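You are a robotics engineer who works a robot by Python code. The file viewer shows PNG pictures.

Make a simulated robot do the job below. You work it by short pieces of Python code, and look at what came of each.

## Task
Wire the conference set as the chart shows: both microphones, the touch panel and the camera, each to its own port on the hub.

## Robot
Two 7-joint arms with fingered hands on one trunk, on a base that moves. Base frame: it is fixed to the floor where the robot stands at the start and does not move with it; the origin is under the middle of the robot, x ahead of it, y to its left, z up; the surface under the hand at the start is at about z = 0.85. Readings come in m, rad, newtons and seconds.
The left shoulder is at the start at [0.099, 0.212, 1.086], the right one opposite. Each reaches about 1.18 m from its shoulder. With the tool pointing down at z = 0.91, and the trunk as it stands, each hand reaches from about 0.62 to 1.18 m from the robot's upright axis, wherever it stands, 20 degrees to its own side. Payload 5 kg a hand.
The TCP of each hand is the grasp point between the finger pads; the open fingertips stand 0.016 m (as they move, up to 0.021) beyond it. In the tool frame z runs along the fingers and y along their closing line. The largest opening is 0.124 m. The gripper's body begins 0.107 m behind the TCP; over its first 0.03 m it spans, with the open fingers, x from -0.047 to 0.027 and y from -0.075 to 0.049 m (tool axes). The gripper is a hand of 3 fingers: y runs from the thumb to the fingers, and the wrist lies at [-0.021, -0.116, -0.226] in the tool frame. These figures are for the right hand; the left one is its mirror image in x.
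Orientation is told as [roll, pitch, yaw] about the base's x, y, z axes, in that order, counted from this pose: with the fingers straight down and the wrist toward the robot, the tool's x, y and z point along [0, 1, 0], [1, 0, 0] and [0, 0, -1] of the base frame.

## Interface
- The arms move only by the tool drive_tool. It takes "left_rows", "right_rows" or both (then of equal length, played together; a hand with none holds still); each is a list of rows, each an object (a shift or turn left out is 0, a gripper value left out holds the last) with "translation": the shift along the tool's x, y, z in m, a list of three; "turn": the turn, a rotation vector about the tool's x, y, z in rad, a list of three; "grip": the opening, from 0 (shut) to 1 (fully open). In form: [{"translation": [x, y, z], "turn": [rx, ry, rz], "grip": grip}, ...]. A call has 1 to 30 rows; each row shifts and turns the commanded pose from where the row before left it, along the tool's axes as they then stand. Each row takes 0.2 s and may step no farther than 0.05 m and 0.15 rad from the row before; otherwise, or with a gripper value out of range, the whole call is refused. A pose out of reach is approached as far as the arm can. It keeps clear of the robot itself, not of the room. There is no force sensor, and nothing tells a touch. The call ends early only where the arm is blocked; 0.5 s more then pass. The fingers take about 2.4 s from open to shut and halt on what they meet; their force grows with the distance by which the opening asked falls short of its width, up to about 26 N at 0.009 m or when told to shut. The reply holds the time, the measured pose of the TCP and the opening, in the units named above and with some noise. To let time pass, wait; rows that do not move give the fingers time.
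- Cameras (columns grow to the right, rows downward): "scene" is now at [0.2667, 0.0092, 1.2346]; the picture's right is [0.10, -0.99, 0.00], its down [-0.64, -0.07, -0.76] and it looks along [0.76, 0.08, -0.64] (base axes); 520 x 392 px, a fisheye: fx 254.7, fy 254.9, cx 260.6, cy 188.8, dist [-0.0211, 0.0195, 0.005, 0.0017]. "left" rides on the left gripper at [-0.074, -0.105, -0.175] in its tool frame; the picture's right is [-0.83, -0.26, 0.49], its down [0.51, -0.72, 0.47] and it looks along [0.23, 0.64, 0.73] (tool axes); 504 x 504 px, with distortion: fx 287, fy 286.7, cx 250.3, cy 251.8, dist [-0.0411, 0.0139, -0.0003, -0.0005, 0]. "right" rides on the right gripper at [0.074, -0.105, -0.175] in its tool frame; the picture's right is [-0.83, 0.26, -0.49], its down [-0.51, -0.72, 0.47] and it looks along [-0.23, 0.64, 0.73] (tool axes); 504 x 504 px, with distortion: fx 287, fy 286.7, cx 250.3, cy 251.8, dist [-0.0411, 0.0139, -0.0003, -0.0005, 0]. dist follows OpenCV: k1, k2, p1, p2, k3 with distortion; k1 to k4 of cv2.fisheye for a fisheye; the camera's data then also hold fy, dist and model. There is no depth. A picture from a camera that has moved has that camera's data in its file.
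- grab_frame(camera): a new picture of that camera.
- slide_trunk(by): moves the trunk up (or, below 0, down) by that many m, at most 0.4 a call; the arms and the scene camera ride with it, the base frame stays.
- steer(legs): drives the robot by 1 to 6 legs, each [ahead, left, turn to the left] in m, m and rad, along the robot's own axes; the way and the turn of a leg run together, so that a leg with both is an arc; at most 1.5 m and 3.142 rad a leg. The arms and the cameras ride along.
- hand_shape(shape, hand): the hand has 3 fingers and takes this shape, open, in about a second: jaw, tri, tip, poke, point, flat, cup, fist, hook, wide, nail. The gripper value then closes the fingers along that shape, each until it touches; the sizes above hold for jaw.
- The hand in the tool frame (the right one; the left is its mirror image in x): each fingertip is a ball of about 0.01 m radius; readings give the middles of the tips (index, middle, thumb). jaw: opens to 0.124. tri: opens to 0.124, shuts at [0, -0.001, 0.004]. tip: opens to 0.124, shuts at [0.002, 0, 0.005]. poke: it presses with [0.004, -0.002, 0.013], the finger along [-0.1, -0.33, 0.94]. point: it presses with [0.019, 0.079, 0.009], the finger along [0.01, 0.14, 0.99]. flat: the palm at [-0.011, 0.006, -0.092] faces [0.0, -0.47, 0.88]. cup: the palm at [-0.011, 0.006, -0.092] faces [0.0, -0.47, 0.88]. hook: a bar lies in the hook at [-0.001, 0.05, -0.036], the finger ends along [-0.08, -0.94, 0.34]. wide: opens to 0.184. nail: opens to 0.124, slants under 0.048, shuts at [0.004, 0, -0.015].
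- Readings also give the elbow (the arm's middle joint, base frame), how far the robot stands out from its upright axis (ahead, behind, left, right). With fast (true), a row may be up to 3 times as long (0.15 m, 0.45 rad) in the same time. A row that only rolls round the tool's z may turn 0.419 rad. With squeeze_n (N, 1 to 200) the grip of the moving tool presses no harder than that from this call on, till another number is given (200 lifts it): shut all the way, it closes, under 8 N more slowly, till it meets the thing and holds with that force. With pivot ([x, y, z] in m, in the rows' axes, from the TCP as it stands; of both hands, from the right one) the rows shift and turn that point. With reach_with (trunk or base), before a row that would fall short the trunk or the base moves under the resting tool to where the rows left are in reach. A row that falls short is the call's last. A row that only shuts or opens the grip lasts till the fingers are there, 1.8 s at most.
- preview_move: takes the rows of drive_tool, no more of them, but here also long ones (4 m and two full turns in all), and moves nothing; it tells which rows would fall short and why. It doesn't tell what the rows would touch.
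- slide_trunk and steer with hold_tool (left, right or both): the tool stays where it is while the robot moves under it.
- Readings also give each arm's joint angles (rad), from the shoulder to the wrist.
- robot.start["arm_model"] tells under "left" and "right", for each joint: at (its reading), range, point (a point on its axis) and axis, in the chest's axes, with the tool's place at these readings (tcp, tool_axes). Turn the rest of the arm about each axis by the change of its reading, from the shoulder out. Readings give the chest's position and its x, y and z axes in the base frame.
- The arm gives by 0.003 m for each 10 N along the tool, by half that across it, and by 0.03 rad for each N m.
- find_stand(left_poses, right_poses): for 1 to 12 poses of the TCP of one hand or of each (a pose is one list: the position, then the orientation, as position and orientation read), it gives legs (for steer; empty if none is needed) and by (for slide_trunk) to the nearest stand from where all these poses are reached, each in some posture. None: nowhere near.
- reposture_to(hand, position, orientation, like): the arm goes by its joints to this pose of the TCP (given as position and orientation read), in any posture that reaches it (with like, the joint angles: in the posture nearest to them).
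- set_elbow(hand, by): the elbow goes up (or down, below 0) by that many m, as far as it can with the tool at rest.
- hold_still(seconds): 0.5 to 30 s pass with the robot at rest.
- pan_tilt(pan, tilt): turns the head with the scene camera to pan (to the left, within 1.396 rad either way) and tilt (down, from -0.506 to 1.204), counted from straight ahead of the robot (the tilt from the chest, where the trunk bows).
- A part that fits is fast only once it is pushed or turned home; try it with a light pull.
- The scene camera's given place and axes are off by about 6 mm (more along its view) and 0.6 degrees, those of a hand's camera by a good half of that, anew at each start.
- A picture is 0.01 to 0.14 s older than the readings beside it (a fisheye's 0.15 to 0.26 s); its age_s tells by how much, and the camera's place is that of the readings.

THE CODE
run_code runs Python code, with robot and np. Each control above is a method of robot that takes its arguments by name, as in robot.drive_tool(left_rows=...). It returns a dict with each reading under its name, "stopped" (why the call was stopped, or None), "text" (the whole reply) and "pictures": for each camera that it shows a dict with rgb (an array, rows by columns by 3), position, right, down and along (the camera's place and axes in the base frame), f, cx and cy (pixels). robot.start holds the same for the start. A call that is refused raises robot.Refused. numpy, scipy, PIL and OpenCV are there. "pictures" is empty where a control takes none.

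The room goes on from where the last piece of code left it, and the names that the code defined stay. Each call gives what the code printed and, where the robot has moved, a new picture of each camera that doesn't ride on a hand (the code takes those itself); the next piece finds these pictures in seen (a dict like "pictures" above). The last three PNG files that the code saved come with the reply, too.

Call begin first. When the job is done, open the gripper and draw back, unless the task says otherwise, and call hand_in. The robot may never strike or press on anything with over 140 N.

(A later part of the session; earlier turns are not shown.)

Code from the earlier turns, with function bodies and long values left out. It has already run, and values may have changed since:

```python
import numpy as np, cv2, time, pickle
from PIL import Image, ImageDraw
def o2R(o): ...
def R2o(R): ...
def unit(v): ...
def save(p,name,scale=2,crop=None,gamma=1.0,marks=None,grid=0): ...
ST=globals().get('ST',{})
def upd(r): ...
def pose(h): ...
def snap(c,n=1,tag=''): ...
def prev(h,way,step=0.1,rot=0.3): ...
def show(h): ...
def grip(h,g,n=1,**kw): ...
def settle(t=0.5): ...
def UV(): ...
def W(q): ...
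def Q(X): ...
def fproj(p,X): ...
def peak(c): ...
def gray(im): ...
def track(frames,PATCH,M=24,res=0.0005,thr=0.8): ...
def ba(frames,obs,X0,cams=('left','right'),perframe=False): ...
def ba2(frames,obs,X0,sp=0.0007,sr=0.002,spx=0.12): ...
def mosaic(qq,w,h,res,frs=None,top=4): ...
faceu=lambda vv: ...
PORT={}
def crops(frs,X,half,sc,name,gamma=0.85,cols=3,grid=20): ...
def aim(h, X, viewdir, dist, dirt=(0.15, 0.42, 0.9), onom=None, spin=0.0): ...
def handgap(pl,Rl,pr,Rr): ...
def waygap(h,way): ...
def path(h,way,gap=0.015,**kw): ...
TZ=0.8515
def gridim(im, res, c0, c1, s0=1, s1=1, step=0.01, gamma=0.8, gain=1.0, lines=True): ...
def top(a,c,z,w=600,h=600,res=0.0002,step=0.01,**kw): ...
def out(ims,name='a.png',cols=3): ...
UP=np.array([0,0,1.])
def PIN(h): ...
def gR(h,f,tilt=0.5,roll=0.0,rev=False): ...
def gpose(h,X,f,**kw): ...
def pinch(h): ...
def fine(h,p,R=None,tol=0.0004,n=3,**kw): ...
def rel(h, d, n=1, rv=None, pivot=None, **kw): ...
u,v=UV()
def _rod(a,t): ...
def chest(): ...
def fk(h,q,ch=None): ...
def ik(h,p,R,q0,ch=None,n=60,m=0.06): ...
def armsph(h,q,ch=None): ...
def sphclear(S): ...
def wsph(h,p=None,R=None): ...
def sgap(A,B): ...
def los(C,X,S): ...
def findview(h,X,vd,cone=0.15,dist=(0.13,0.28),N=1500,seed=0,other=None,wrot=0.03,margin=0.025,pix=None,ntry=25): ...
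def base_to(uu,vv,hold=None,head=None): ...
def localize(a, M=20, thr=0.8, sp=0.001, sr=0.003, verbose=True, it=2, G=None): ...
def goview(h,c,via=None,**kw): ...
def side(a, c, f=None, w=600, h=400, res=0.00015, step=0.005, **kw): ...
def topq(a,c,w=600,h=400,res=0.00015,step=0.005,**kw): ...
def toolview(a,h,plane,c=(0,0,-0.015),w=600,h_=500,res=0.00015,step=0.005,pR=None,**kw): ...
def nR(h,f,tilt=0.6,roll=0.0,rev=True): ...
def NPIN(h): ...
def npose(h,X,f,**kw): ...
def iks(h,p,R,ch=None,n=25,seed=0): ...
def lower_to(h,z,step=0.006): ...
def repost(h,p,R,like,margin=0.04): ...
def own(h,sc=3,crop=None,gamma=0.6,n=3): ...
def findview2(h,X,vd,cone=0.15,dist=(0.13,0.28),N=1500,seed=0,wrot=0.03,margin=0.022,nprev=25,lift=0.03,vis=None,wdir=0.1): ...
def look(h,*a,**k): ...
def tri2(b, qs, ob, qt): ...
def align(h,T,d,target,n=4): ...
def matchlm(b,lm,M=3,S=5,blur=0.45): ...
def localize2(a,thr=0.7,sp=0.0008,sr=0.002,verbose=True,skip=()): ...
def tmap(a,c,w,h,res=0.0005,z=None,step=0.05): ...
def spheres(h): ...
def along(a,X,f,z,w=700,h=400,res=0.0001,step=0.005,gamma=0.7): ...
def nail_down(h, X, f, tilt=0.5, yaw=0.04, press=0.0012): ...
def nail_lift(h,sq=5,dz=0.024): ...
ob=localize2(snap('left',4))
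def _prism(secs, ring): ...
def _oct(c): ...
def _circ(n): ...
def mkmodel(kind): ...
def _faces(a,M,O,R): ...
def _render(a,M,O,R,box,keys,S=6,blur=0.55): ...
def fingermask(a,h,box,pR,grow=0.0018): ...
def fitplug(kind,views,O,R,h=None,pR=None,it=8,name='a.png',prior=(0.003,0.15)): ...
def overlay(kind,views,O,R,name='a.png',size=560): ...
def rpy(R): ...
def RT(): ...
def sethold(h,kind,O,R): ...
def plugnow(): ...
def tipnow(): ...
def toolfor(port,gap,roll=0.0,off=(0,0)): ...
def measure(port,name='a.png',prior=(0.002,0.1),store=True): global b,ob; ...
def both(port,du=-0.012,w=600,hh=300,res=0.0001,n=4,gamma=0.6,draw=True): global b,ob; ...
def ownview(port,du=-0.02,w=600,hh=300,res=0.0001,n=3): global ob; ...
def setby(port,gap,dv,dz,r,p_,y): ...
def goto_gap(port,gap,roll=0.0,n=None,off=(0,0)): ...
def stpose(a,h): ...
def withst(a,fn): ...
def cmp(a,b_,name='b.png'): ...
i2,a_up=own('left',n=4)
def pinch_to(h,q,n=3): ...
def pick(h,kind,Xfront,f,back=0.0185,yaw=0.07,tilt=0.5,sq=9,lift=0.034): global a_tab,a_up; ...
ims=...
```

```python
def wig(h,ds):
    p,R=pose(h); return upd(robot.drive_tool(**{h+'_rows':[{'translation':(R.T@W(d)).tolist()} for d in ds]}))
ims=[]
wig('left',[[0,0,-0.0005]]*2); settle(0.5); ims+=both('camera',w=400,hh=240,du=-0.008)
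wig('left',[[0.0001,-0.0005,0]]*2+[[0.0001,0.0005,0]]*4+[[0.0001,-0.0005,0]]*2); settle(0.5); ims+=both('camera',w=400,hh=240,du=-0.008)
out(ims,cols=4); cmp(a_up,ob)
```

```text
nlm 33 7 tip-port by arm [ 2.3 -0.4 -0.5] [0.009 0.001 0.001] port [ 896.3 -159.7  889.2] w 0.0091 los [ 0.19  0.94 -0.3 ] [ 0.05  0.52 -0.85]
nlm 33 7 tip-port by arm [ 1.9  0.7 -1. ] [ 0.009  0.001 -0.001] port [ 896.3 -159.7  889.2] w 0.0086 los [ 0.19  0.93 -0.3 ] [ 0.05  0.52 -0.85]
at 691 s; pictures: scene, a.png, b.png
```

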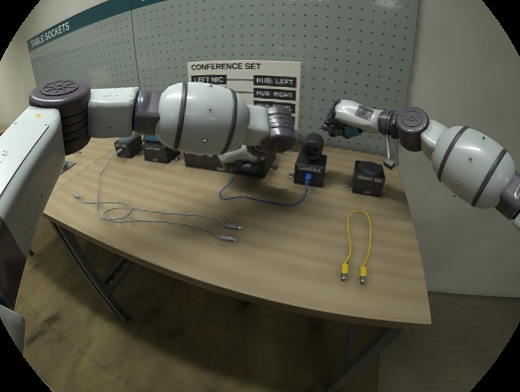

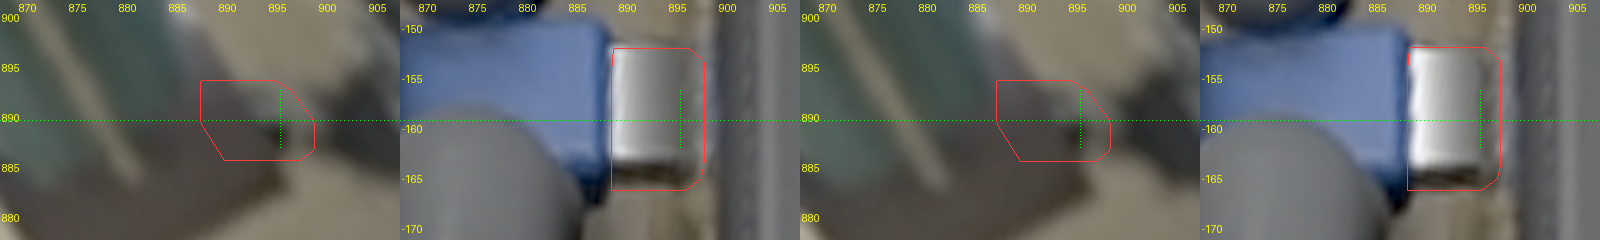

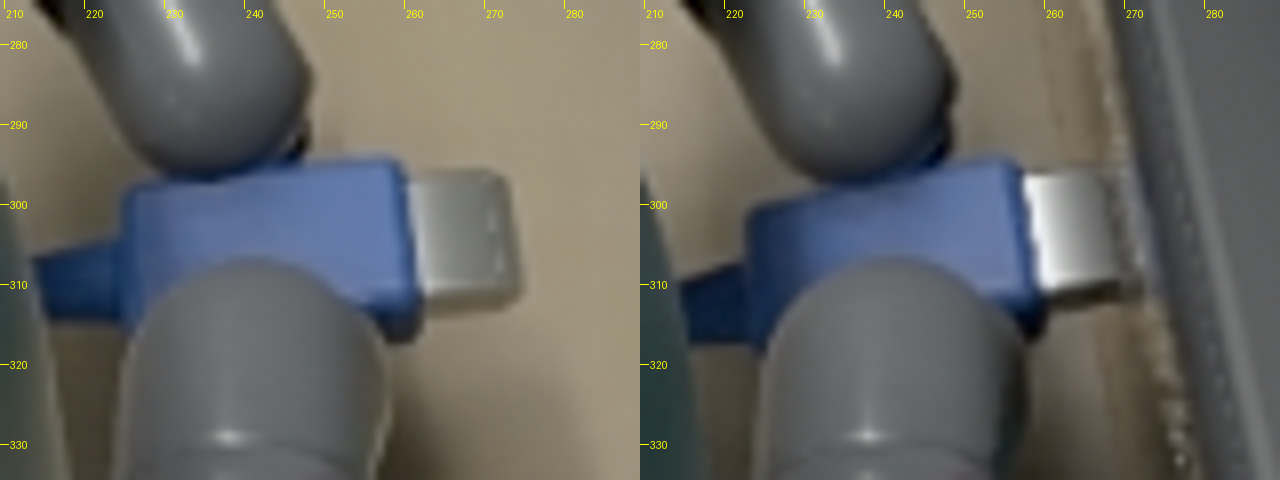

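```python
T=W(PORT['camera'])
grip('left',0.0,n=1,squeeze_n=15); settle(0.5)
rel('left',u*0.0005+UP*0.0007,n=3,rv=-UP*0.08,pivot=T); settle(0.5); ims=both('camera',w=500,hh=260,du=-0.016,draw=False)
rel('left',u*0.0015,n=2); settle(0.5); ims+=both('camera',w=500,hh=260,du=-0.016,draw=False)
out(ims,cols=2); cmp(a_up,ob)
```

```text
left width 0.0086 tips [[-0.006, 0.0129, -0.0136], [0.0133, -0.0033, -0.072], [-0.0029, -0.0175, -0.015]]
nlm 33 11 tip-port by arm [ 3.  -1.1  0.8] [ 0.004 -0.004 -0.076] port [ 896.3 -159.7  889.2] w 0.0082 los [ 0.17  0.94 -0.3 ] [ 0.06  0.51 -0.86]
nlm 32 10 tip-port by arm [ 5.3 -0.9 -0.1] [ 0.004 -0.001 -0.077] port [ 896.3 -159.7  889.2] w 0.0083 los [ 0.17  0.94 -0.3 ] [ 0.05  0.51 -0.86]
at 694 s; pictures: scene, a.png, b.png
```

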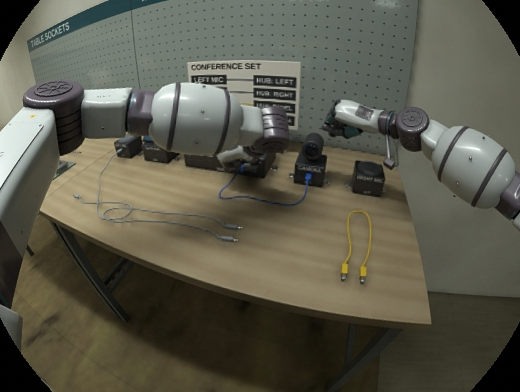

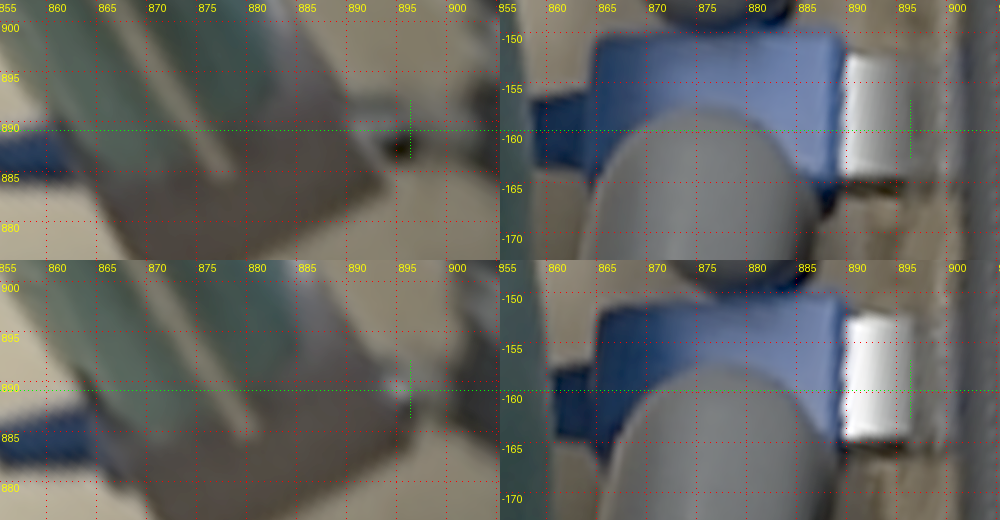

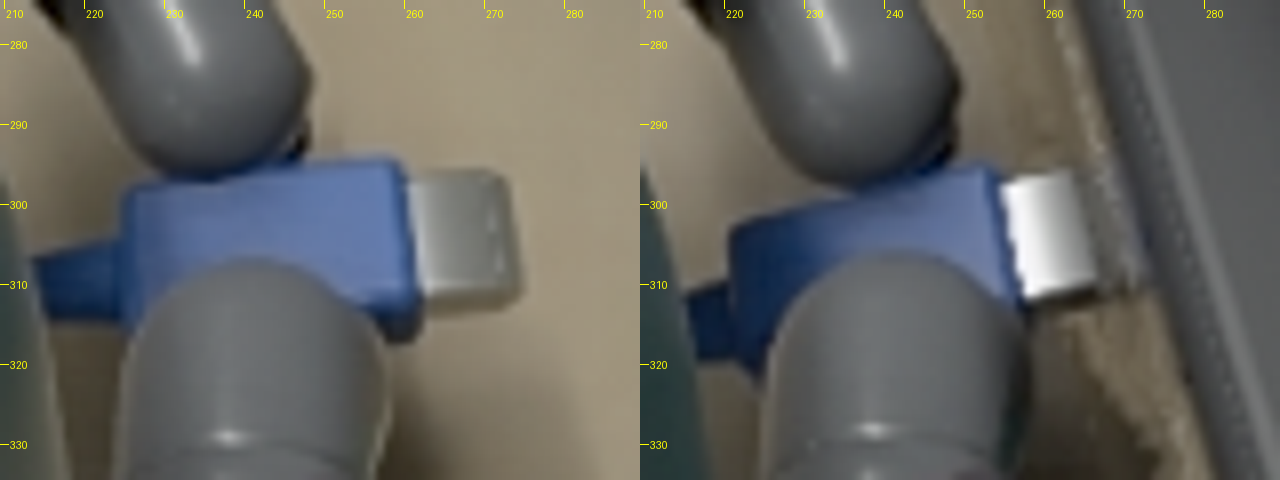

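```python
ims=[]
for k in range(2):
    rel('left',UP*0.0018+u*0.0003,n=3); settle(0.5); ims+=both('camera',w=500,hh=260,du=-0.016,draw=False)
out(ims,cols=2)
```

```text
nlm 31 9 tip-port by arm [ 5.3 -0.4  0.7] [ 0.004 -0.001 -0.079] port [ 896.3 -159.7  889.2] w 0.0075 los [ 0.17  0.94 -0.3 ] [ 0.04  0.51 -0.86]
nlm 32 11 tip-port by arm [ 5.9 -0.7  4.1] [ 0.004 -0.    -0.078] port [ 896.3 -159.7  889.2] w 0.0077 los [ 0.17  0.94 -0.3 ] [ 0.04  0.5  -0.86]
at 697 s; pictures: scene, a.png
```

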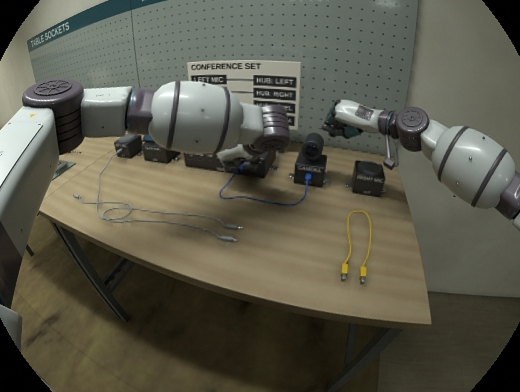

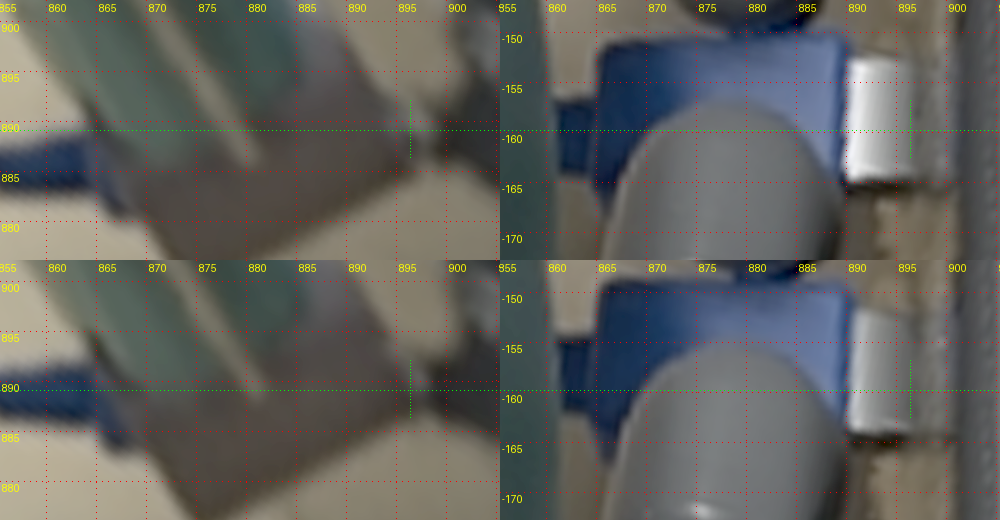

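```python
ims=[]
for k in range(2):
    rel('left',UP*0.0006+u*0.0013,n=2); settle(0.5); ims+=both('camera',w=500,hh=260,du=-0.016,draw=False)
out(ims,cols=2)
```

```text
nlm 31 10 tip-port by arm [ 7.9 -1.2  4.5] [ 0.006 -0.003 -0.076] port [ 896.3 -159.7  889.2] w 0.0077 los [ 0.17  0.94 -0.3 ] [ 0.04  0.5  -0.86]
nlm 31 9 tip-port by arm [ 9.1 -0.2  5.1] [ 0.006 -0.003 -0.076] port [ 896.3 -159.7  889.2] w 0.0069 los [ 0.17  0.94 -0.3 ] [ 0.03  0.5  -0.87]
at 699 s; pictures: scene, a.png
```

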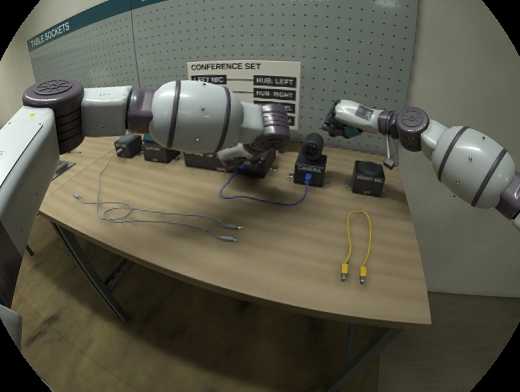

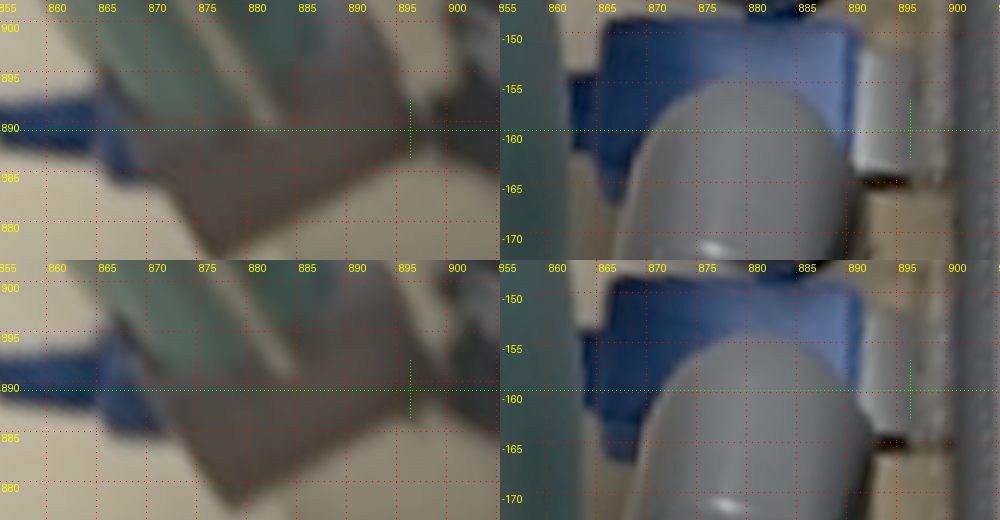

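```python
rel('left',-u*0.001-UP*0.0005); grip('left',0.21,n=2,squeeze_n=200); settle()
rel('left',-u*0.025,n=4); settle(); ims=both('camera',du=-0.022,draw=False); print(Q(np.array(pinch('left'))))
out(ims,cols=2)
```

```text
left width 0.0273 tips [[-0.0051, 0.0227, -0.0155], [0.013, -0.0042, -0.0571], [-0.0028, -0.0236, -0.0154]]
nlm 36 16 tip-port by arm [-15.4  -0.1   3.9] [ 0.005 -0.003 -0.076] port [ 896.3 -159.7  889.2] w 0.0273 los [ 0.16  0.94 -0.3 ] [ 0.12  0.49 -0.86]
[[ 0.8551 -0.1334  0.9008]
 [ 0.8562 -0.1798  0.8993]]
at 704 s; pictures: scene, a.png
```

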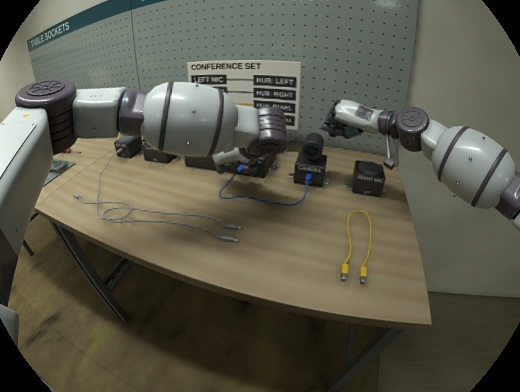

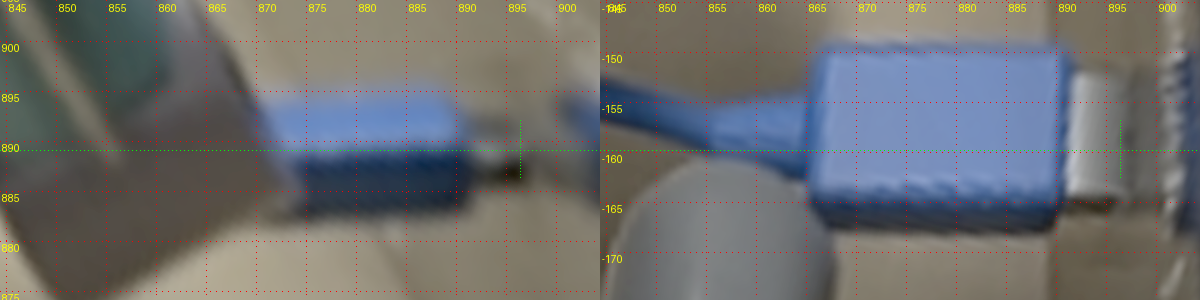

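```python
pinch_to('left',[0.8545,-0.158,0.889])
grip('left',0.0,n=2,squeeze_n=14); settle(); ims=both('camera',du=-0.022,draw=False)
for k in range(2):
    rel('left',u*0.004,n=3); settle(); ims+=both('camera',du=-0.022,draw=False); print(np.round(Q(np.array(pinch('left')))*1e3,1).ravel())
out(ims,cols=2)
```

```text
pinch [ 852.9 -133.9  890.4  854.1 -180.2  888.9]
left width 0.0 tips [[-0.0073, 0.0071, -0.0151], [0.0126, -0.0044, -0.0669], [-0.0029, -0.013, -0.0155]]
nlm 35 13 tip-port by arm [-18.1  -0.3  -7. ] [ 0.005 -0.003 -0.074] port [ 896.3 -159.7  889.2] w 0.0 los [ 0.16  0.94 -0.3 ] [ 0.13  0.52 -0.84]
nlm 36 13 tip-port by arm [-16.7   0.9  -7.3] [ 0.003 -0.004 -0.074] port [ 896.3 -159.7  889.2] w 0.0 los [ 0.16  0.94 -0.3 ] [ 0.12  0.52 -0.85]
[ 855.6 -147.1  888.3  853.5 -168.1  888.7]
nlm 35 13 tip-port by arm [-11.7   0.8  -7.3] [ 0.005 -0.003 -0.074] port [ 896.3 -159.7  889.2] w 0.0 los [ 0.16  0.94 -0.3 ] [ 0.1   0.52 -0.85]
[ 860.6 -147.2  888.3  858.8 -168.   888.7]
at 711 s; pictures: scene, a.png
```

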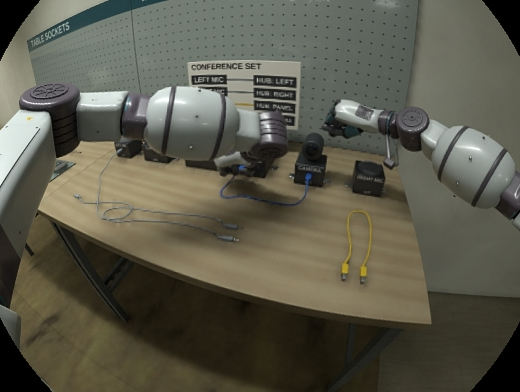

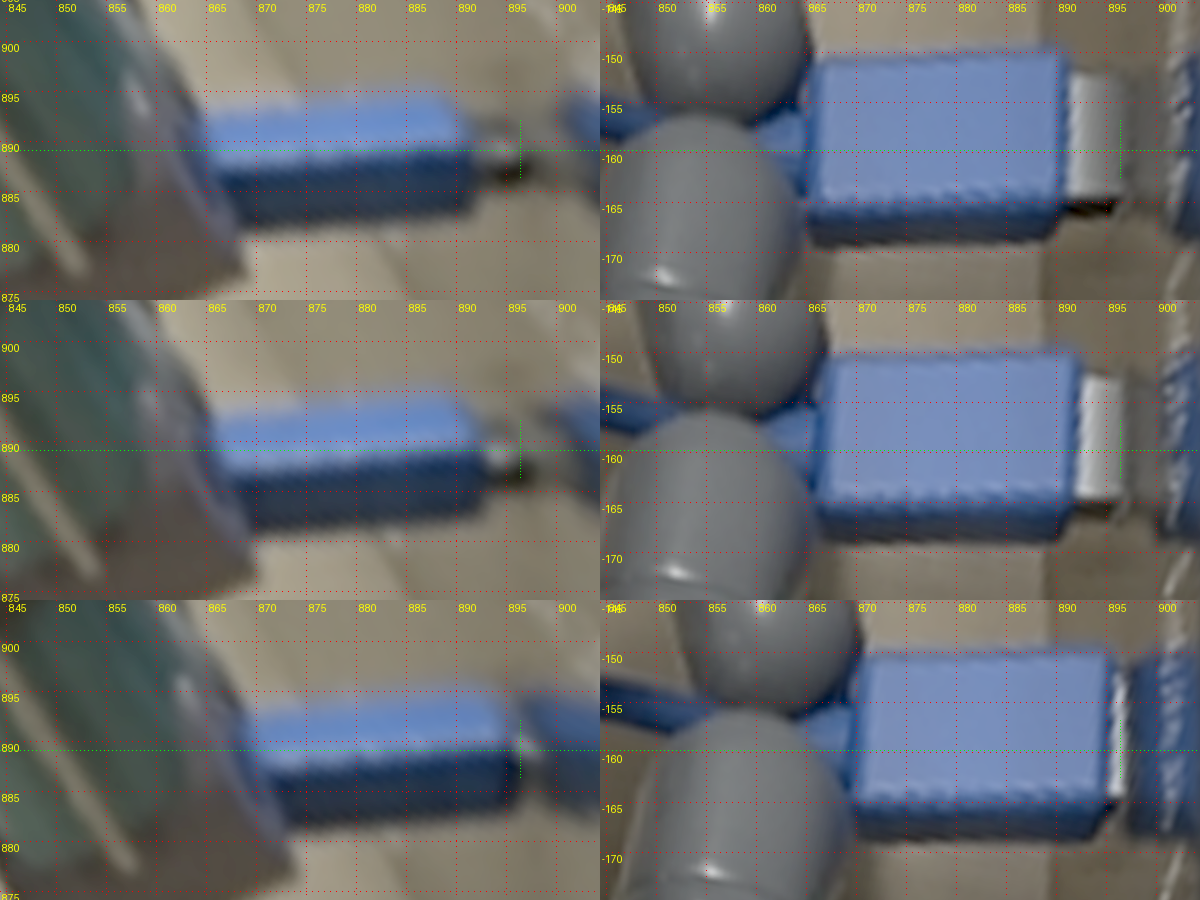

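```python
rel('left',W([0.003,-0.0008,0.0017]),n=3); settle(); ims=both('camera',du=-0.022,draw=False)
rel('left',W([0.002,0,0]),n=2); settle(); ims+=both('camera',du=-0.022,draw=False)
rel('left',-u*0.004,n=2); grip('left',0.21,n=2,squeeze_n=200); rel('left',-u*0.008+UP*0.003,n=2); settle(); ims+=both('camera',du=-0.022,draw=False)
out(ims,cols=2)
```

```text
nlm 35 14 tip-port by arm [-12.   -0.9  -5.9] [ 0.005 -0.003 -0.074] port [ 896.3 -159.7  889.2] w 0.0 los [ 0.16  0.94 -0.3 ] [ 0.1   0.52 -0.85]
nlm 34 13 tip-port by arm [-12.2  -2.5  -5. ] [ 0.003 -0.003 -0.072] port [ 896.3 -159.7  889.2] w 0.0 los [ 0.16  0.94 -0.3 ] [ 0.1   0.52 -0.85]
left width 0.0286 tips [[-0.0041, 0.0241, -0.0143], [0.0128, -0.0042, -0.0575], [-0.0032, -0.025, -0.0158]]
nlm 34 15 tip-port by arm [-15.3  -2.3  -2.5] [ 0.003 -0.003 -0.075] port [ 896.3 -159.7  889.2] w 0.029 los [ 0.16  0.94 -0.3 ] [ 0.12  0.51 -0.85]
at 717 s; pictures: scene, a.png
```

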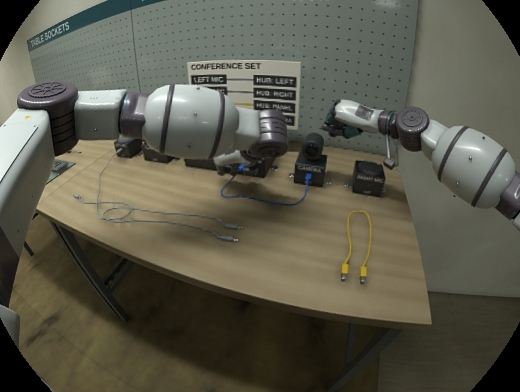

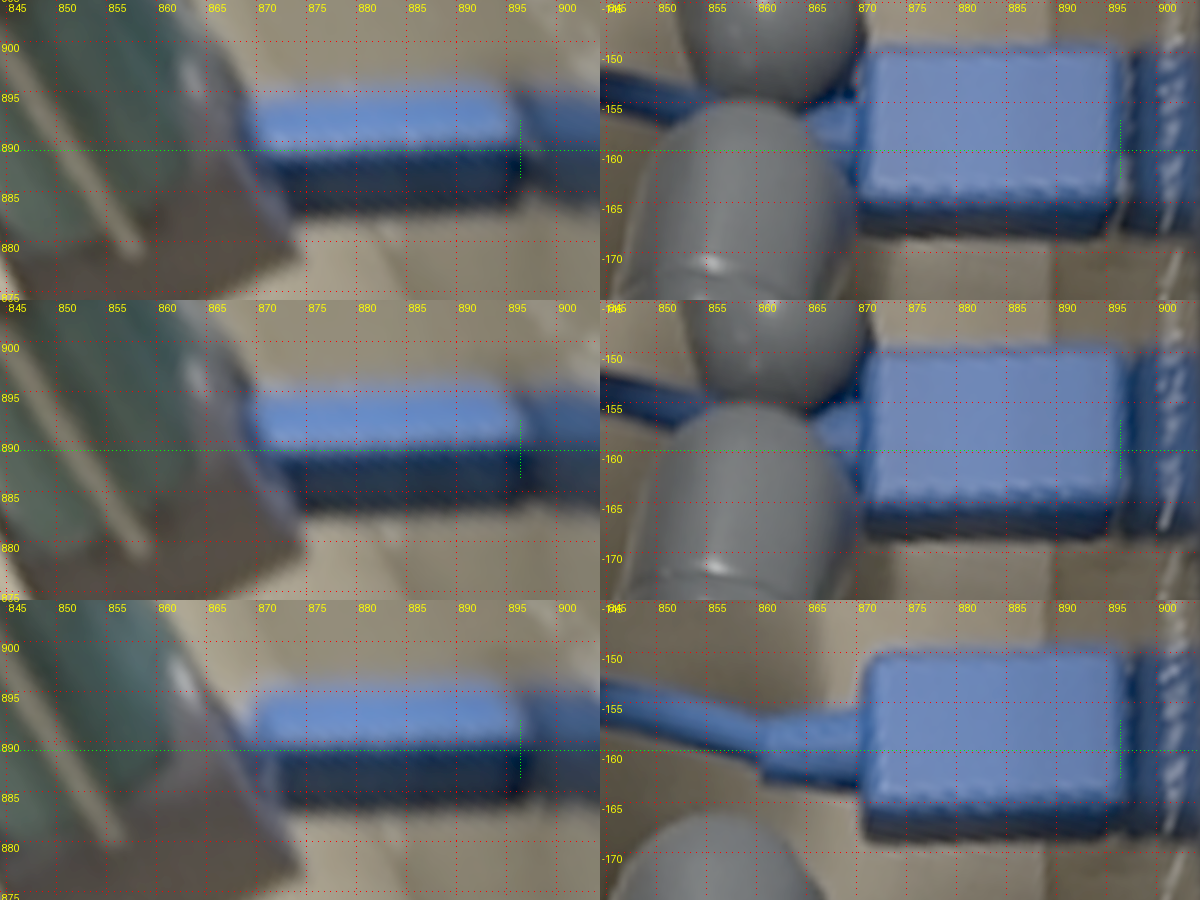

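```python
rel('left',-u*0.005+UP*0.035,n=3)
p,R=pose('right'); path('right',[(p+W([-0.08,-0.05,0.06]),R),(W([0.78,-0.62,1.12]),o2R([-0.4,-0.4,1.3]))]); show('right')
p,R=pose('left'); path('left',[(p+W([-0.05,0.0,0.04]),R),(W([0.67,-0.11,0.95]),o2R([-0.4,0.1,0.2]))]); settle(); show('left')
a=snap('left',3); out([tmap(a,(0.68,-0.2),800,600,res=0.0003,z=TZ+0.0057,step=0.02)]); save(a,'b.png',1.6,gamma=0.8)
```

```text
right at [ 0.8424 -0.5323  1.1197] err mm [-0.9 -1.7 -0.3] rot [ 0.002 -0.001  0.004] w 0.0 clear 0.037 ('camera', 2)
right p [ 0.8424 -0.5323  1.1197] o [-0.4, -0.402, 1.304] w 0.0 q [-0.103, 2.126, 0.871, 1.922, 2.21, -0.391, -0.672] elb [0.4096, -1.0047, 1.2945] t 720.9
left at [ 0.6787 -0.0353  0.9504] err mm [0.7 0.5 0.4] rot [ 0.005 -0.004  0.003] w 0.029 clear 0.041 ('hub', 5)
left p [ 0.6789 -0.0354  0.9505] o [-0.396, 0.096, 0.204] w 0.029 q [-0.384, 1.738, 1.087, 2.101, 1.511, -0.955, 0.976] elb [0.1699, 0.2545, 1.1471] t 725.6
at 726 s; pictures: scene, a.png, b.png
```

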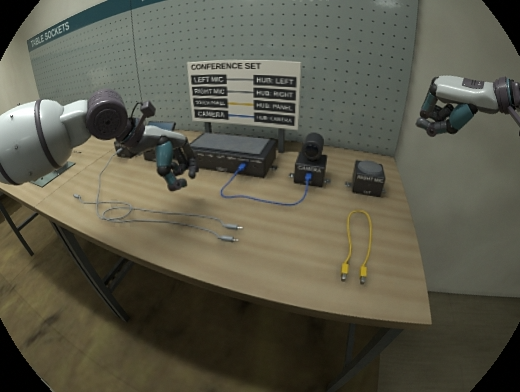

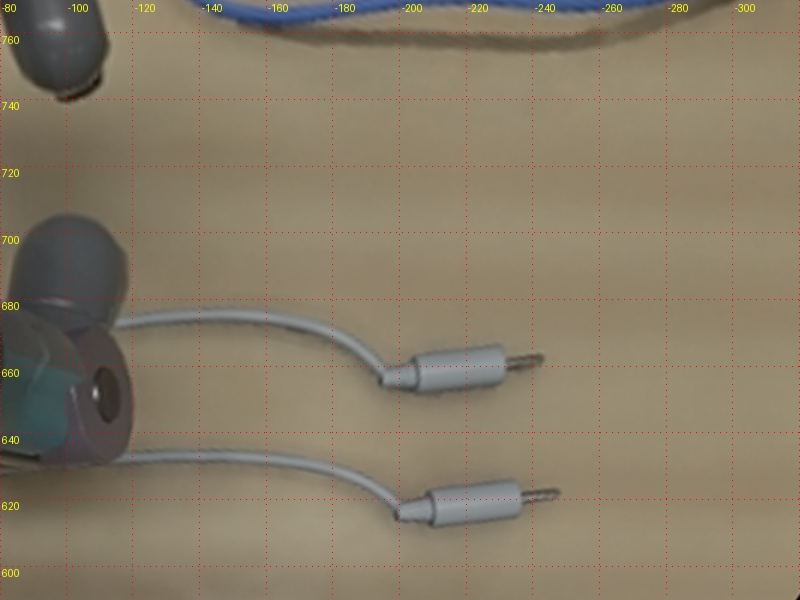

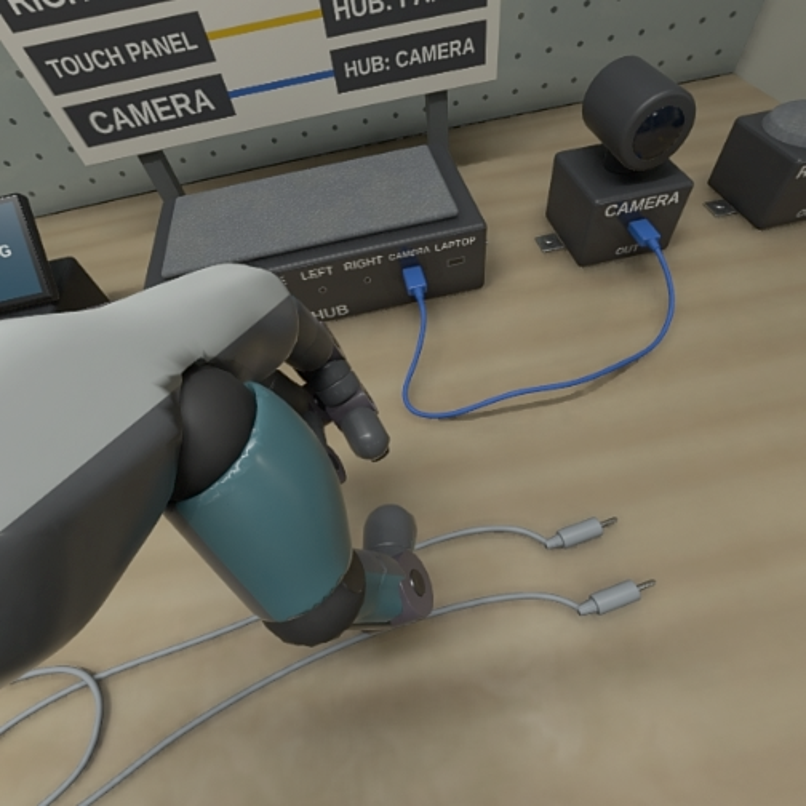

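```python
show('left');show('right')
a=snap('scene',3); save(a,'a.png',2,gamma=0.8)
l=snap('left',3); r_=snap('right',3)
out([np.array(save(l,None,1.5,gamma=0.7)),np.array(save(r_,None,1.5,gamma=0.7))],'b.png')
Image.fromarray(tmap(a,(0.75,-0.1),1400,600,res=0.0008)).save('c.png')
```

```text
left p [ 0.6789 -0.0354  0.9505] o [-0.396, 0.096, 0.204] w 0.029 q [-0.384, 1.738, 1.087, 2.101, 1.511, -0.955, 0.976] elb [0.1699, 0.2545, 1.1471] t 725.6
right p [ 0.8423 -0.5324  1.1199] o [-0.402, -0.4, 1.304] w 0.0 q [-0.098, 2.129, 0.864, 1.92, 2.218, -0.389, -0.677] elb [0.4063, -1.0047, 1.2931] t 725.6
at 726 s; pictures: a.png, b.png, c.png
```

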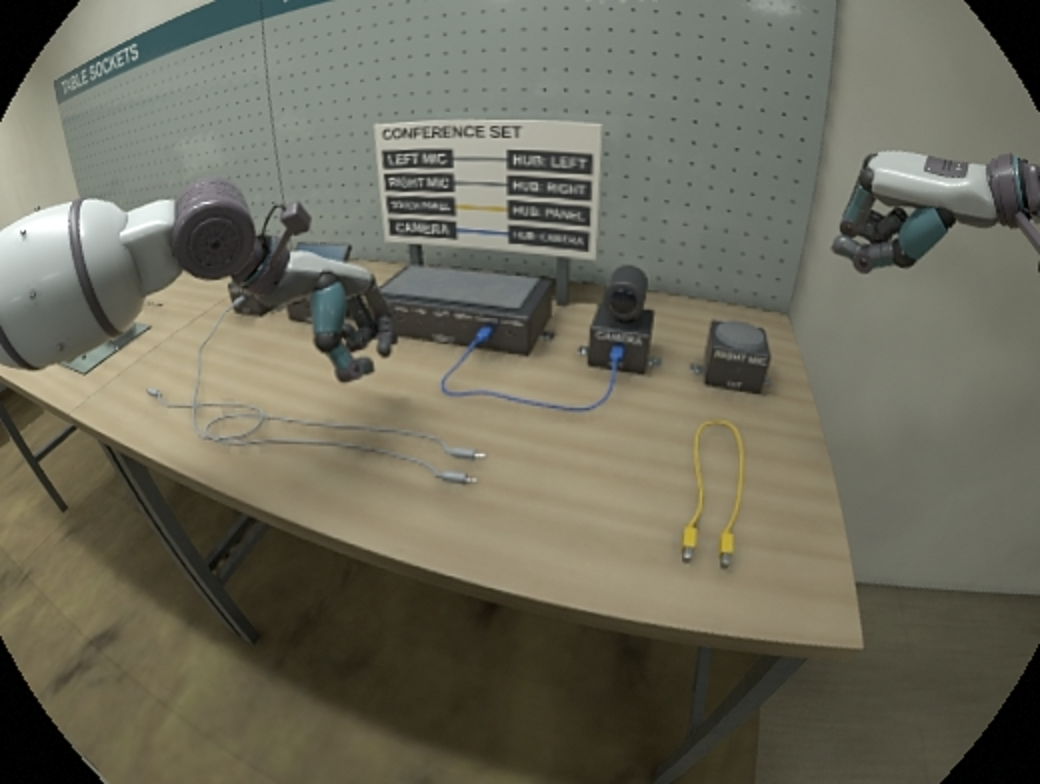

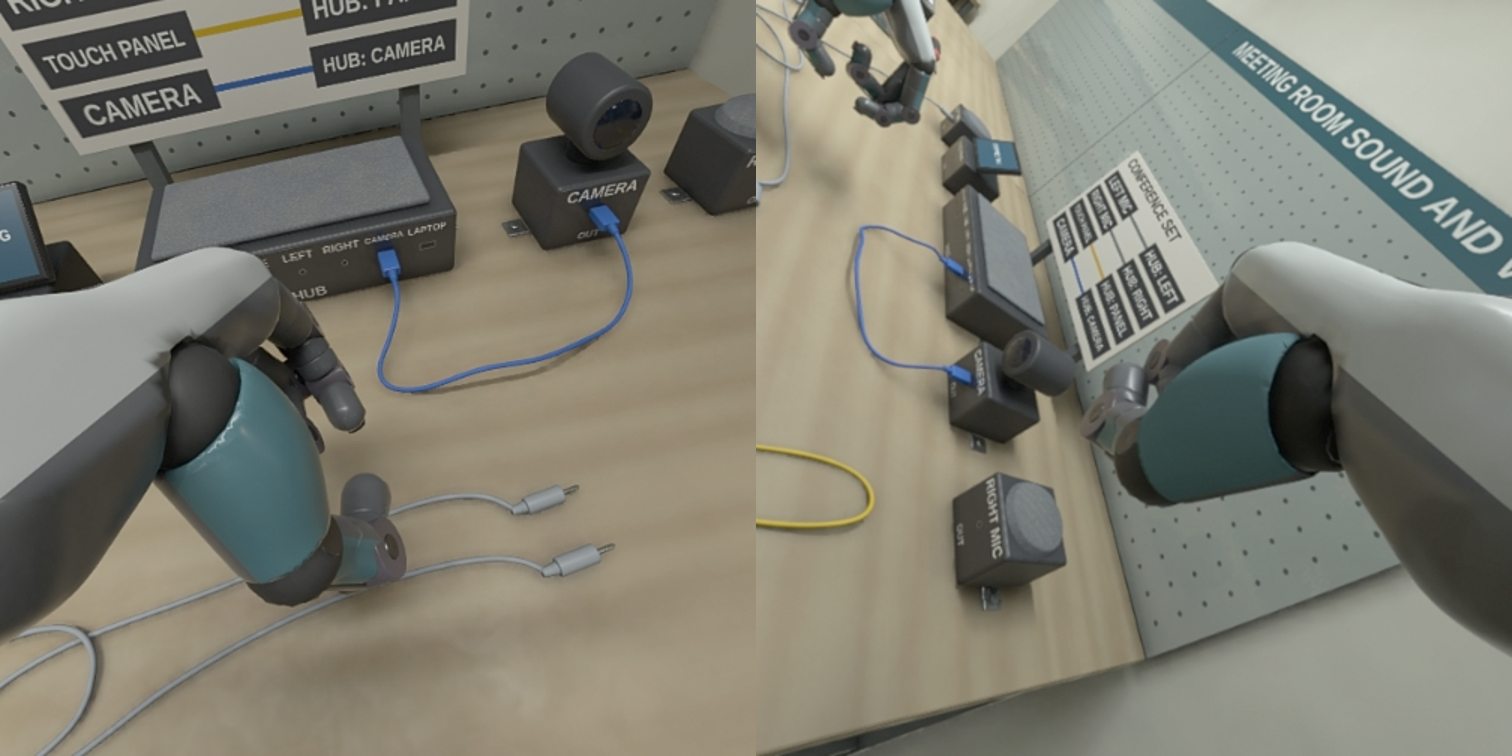

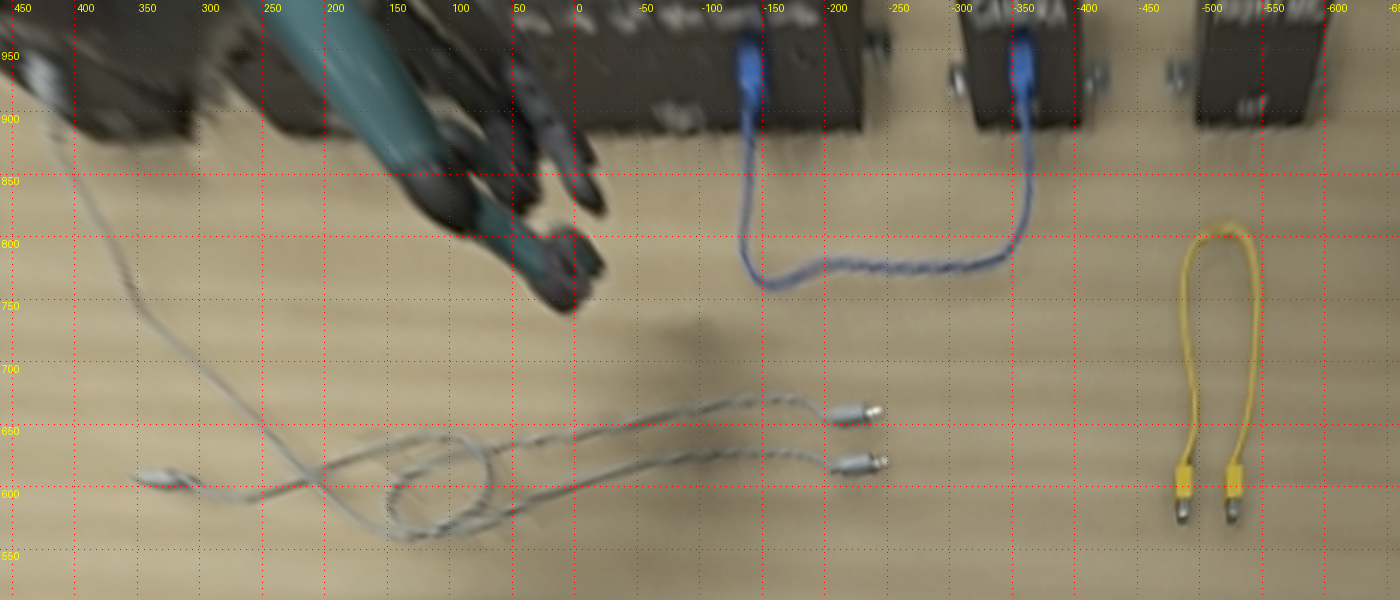

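```python
lb=localize2(l)
Image.fromarray(tmap(lb,(0.64,-0.21),900,700,res=0.0002,z=TZ+0.00575,step=0.01)).save('a.png')
for uu in (0.64,0.59):
    p,R=gpose('left',W([uu-0.02,-0.217,TZ+0.013]),-v,tilt=0.0,rev=True)
    print(np.round(R2o(R),2),prev('left',[(p+UP*0.05,R),(p,R)])['text'][:300])
f=unit(W([0.13,-1,0])-W([0,0,0]))
p,R=npose('left',W([0.658,-0.213,TZ+0.006]),f,tilt=0.5)
print(np.round(R2o(R),2),prev('left',[(p+UP*0.05,R),(p,R)])['text'][:300])
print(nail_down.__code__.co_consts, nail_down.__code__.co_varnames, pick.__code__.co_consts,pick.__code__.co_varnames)
```

```text
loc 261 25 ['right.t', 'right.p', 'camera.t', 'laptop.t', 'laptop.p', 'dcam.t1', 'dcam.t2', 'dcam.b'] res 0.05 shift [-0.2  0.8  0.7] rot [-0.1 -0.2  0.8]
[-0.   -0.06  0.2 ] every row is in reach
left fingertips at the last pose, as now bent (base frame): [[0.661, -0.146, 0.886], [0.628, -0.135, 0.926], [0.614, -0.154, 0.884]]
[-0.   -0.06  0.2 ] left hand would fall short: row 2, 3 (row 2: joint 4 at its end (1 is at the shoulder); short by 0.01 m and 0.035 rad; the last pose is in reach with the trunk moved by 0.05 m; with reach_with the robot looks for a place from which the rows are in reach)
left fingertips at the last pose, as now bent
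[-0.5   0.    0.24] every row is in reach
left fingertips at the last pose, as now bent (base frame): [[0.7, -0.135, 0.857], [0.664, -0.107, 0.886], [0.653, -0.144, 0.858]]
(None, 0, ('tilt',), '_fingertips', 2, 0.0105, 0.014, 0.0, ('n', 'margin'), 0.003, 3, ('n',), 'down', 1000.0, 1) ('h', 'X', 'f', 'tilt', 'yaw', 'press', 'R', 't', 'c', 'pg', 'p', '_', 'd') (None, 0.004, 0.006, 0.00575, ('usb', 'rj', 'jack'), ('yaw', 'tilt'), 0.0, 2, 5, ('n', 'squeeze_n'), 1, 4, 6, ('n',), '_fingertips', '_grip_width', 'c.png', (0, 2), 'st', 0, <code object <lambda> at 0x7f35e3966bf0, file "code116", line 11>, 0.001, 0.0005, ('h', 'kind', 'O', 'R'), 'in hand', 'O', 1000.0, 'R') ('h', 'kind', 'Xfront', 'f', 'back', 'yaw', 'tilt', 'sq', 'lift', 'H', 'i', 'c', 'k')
at 726 s; pictures: scene, a.png
```

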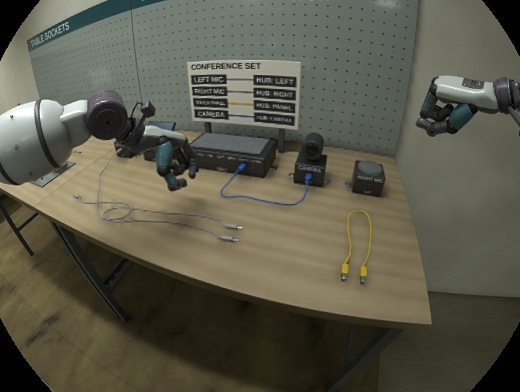

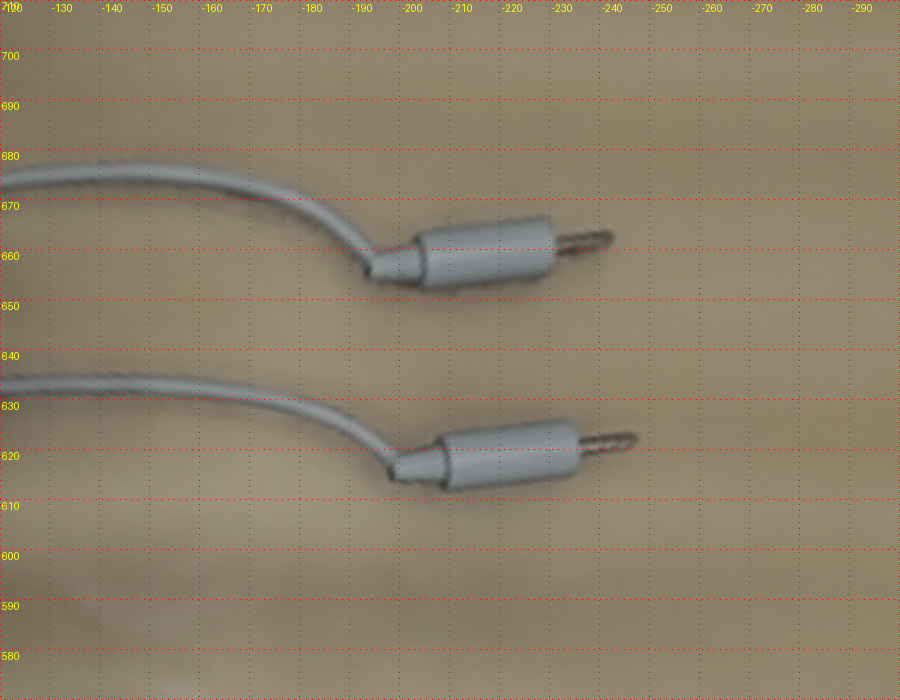

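```python
base_to(-0.08,-0.442)
upd(robot.hand_shape(shape='tip',hand='left')); grip('left',0.5)
R=gR('left',-v,tilt=0.0,rev=True)
t=np.array(ST['left_fingertips'])
X=W([0.6385,-0.218,TZ+0.0115]); p=X-R@t[0]
path('left',[(p+UP*0.05,R)]); settle(0.5)
fine('left',p+UP*0.02,R,margin=0.005)
print([np.round(Q(x),4) for x in pinch('left')])
own('left')
```

```text
base [-0.0779 -0.4423  0.    ] 0.112
left width 0.0612 tips [[-0.0001, 0.0402, 0.0047], [0.0139, -0.0038, -0.0568], [0.0009, -0.0409, 0.0039]]
left at [ 0.6198 -0.1557  0.9163] err mm [ 0.9 -1.3  1.1] rot [-0.008 -0.003  0.001] w 0.0611 clear 0.047 ('table', 2)
left fine err [ 0.9 -1.1  2. ] [0.002 0.001 0.001]
[array([ 0.6393, -0.2192,  0.885 ]), array([ 0.5581, -0.2261,  0.8808])]
at 736 s; pictures: scene
```

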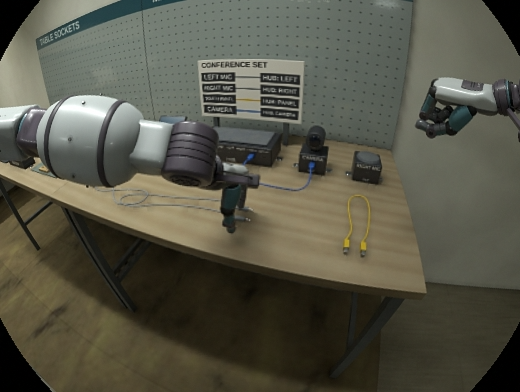

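```python
I,T=pinch('left')
rel('left',[0,0,0],n=2,rv=v*0.12,pivot=I); settle(0.5)
print([np.round(Q(x),4) for x in pinch('left')]); show('left')
a=snap('left',3); lb=localize2(a)
save(a,'b.png',2,gamma=0.7)
Image.fromarray(tmap(lb,(0.63,-0.21),900,700,res=0.0002,z=TZ+0.00575,step=0.01)).save('a.png')
```

```text
[array([ 0.638 , -0.2197,  0.8855]), array([ 0.557 , -0.2264,  0.8913])]
left p [ 0.6192 -0.156   0.8926] o [0.009, 0.06, 0.194] w 0.0611 q [-0.433, 2.143, 1.0, 2.208, 1.126, -1.157, 1.391] elb [0.2549, 0.1851, 1.2314] t 737.6
loc 264 16 ['camera.t', 'laptop.t', 'laptop.p', 'dcam.t1', 'dcam.t2', 'dcam.b'] res 0.06 shift [-1.2 -0.3  0.7] rot [ 0.1 -0.9  0.7]
at 738 s; pictures: scene, b.png, a.png
```

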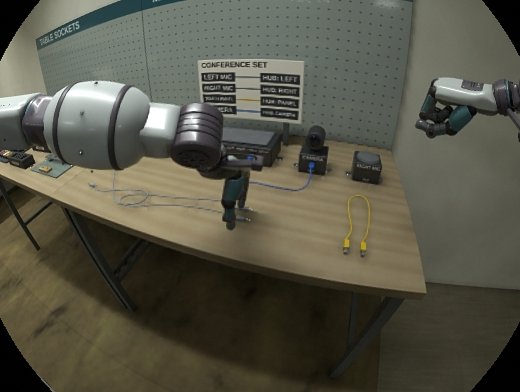

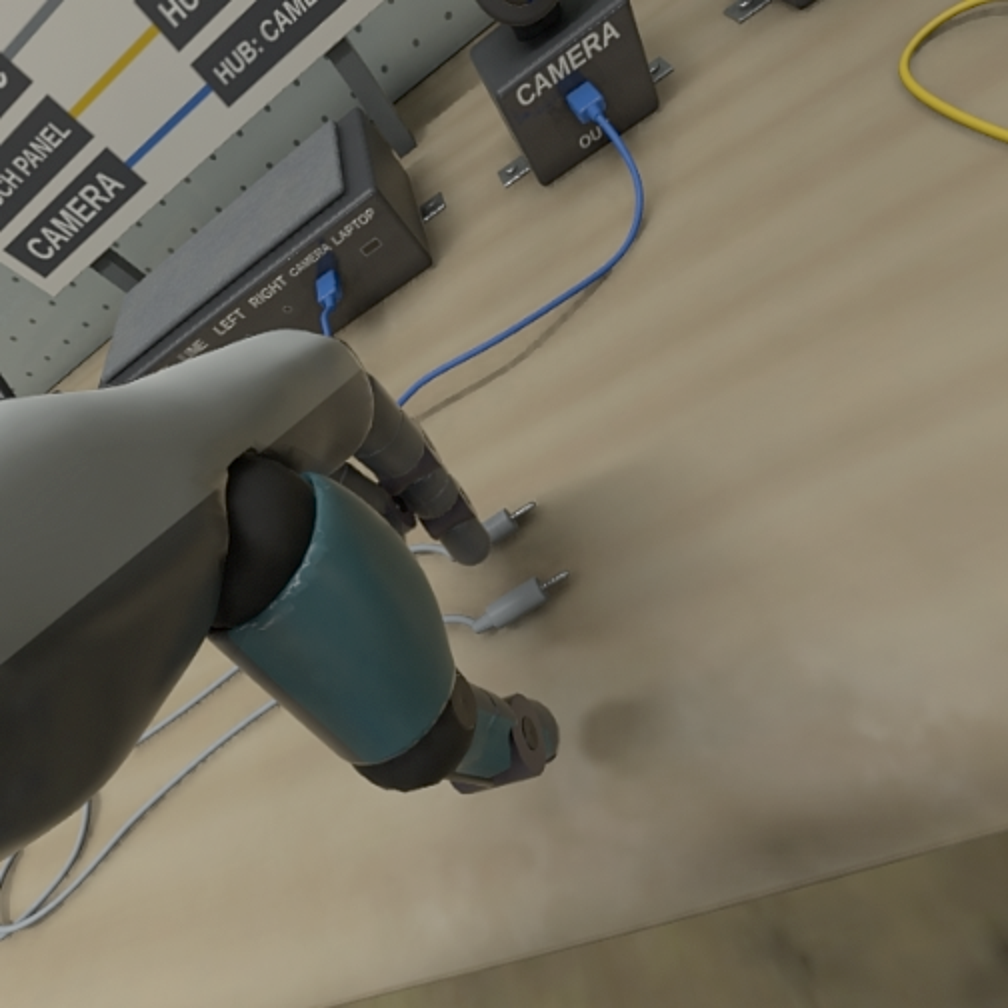

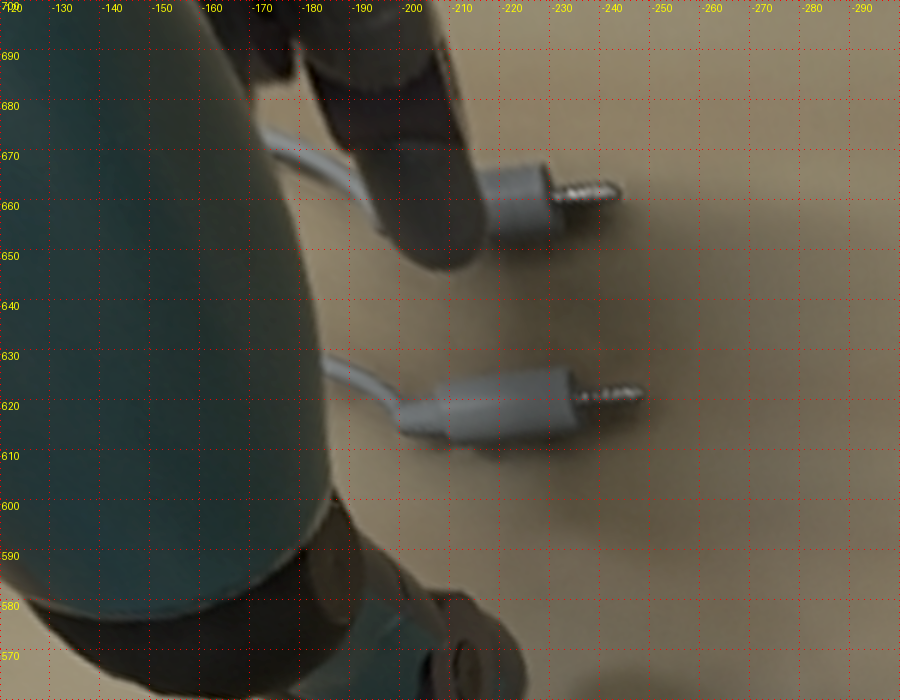

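```python
p,R=pose('left'); I,T=pinch('left')
d=W([0.6385,-0.2145,TZ+0.0118])-I
print(prev('left',[(p+d,R),(p+d-u*0.04,R)])['text'][:200])
rel('left',d,n=4); settle(0.4); print([np.round(Q(x),4) for x in pinch('left')])
rel('left',-u*0.02,n=5); settle(0.4); print([np.round(Q(x),4) for x in pinch('left')])
a=snap('left',3); lb=localize2(a)
Image.fromarray(tmap(lb,(0.63,-0.21),900,700,res=0.0002,z=TZ+0.00575,step=0.01)).save('a.png')
```

```text
every row is in reach
left fingertips at the last pose, as now bent (base frame): [[0.618, -0.147, 0.862], [0.576, -0.143, 0.927], [0.538, -0.163, 0.868]]
Traceback (most recent call last):
  File "code137", line 4, in <module>
    rel('left',d,n=4); settle(0.4); print([np.round(Q(x),4) for x in pinch('left')])
                       ~~~~~~^^^^^
Refused: 0.4 is not a number from 0.5 to 30
at 739 s; pictures: scene
```

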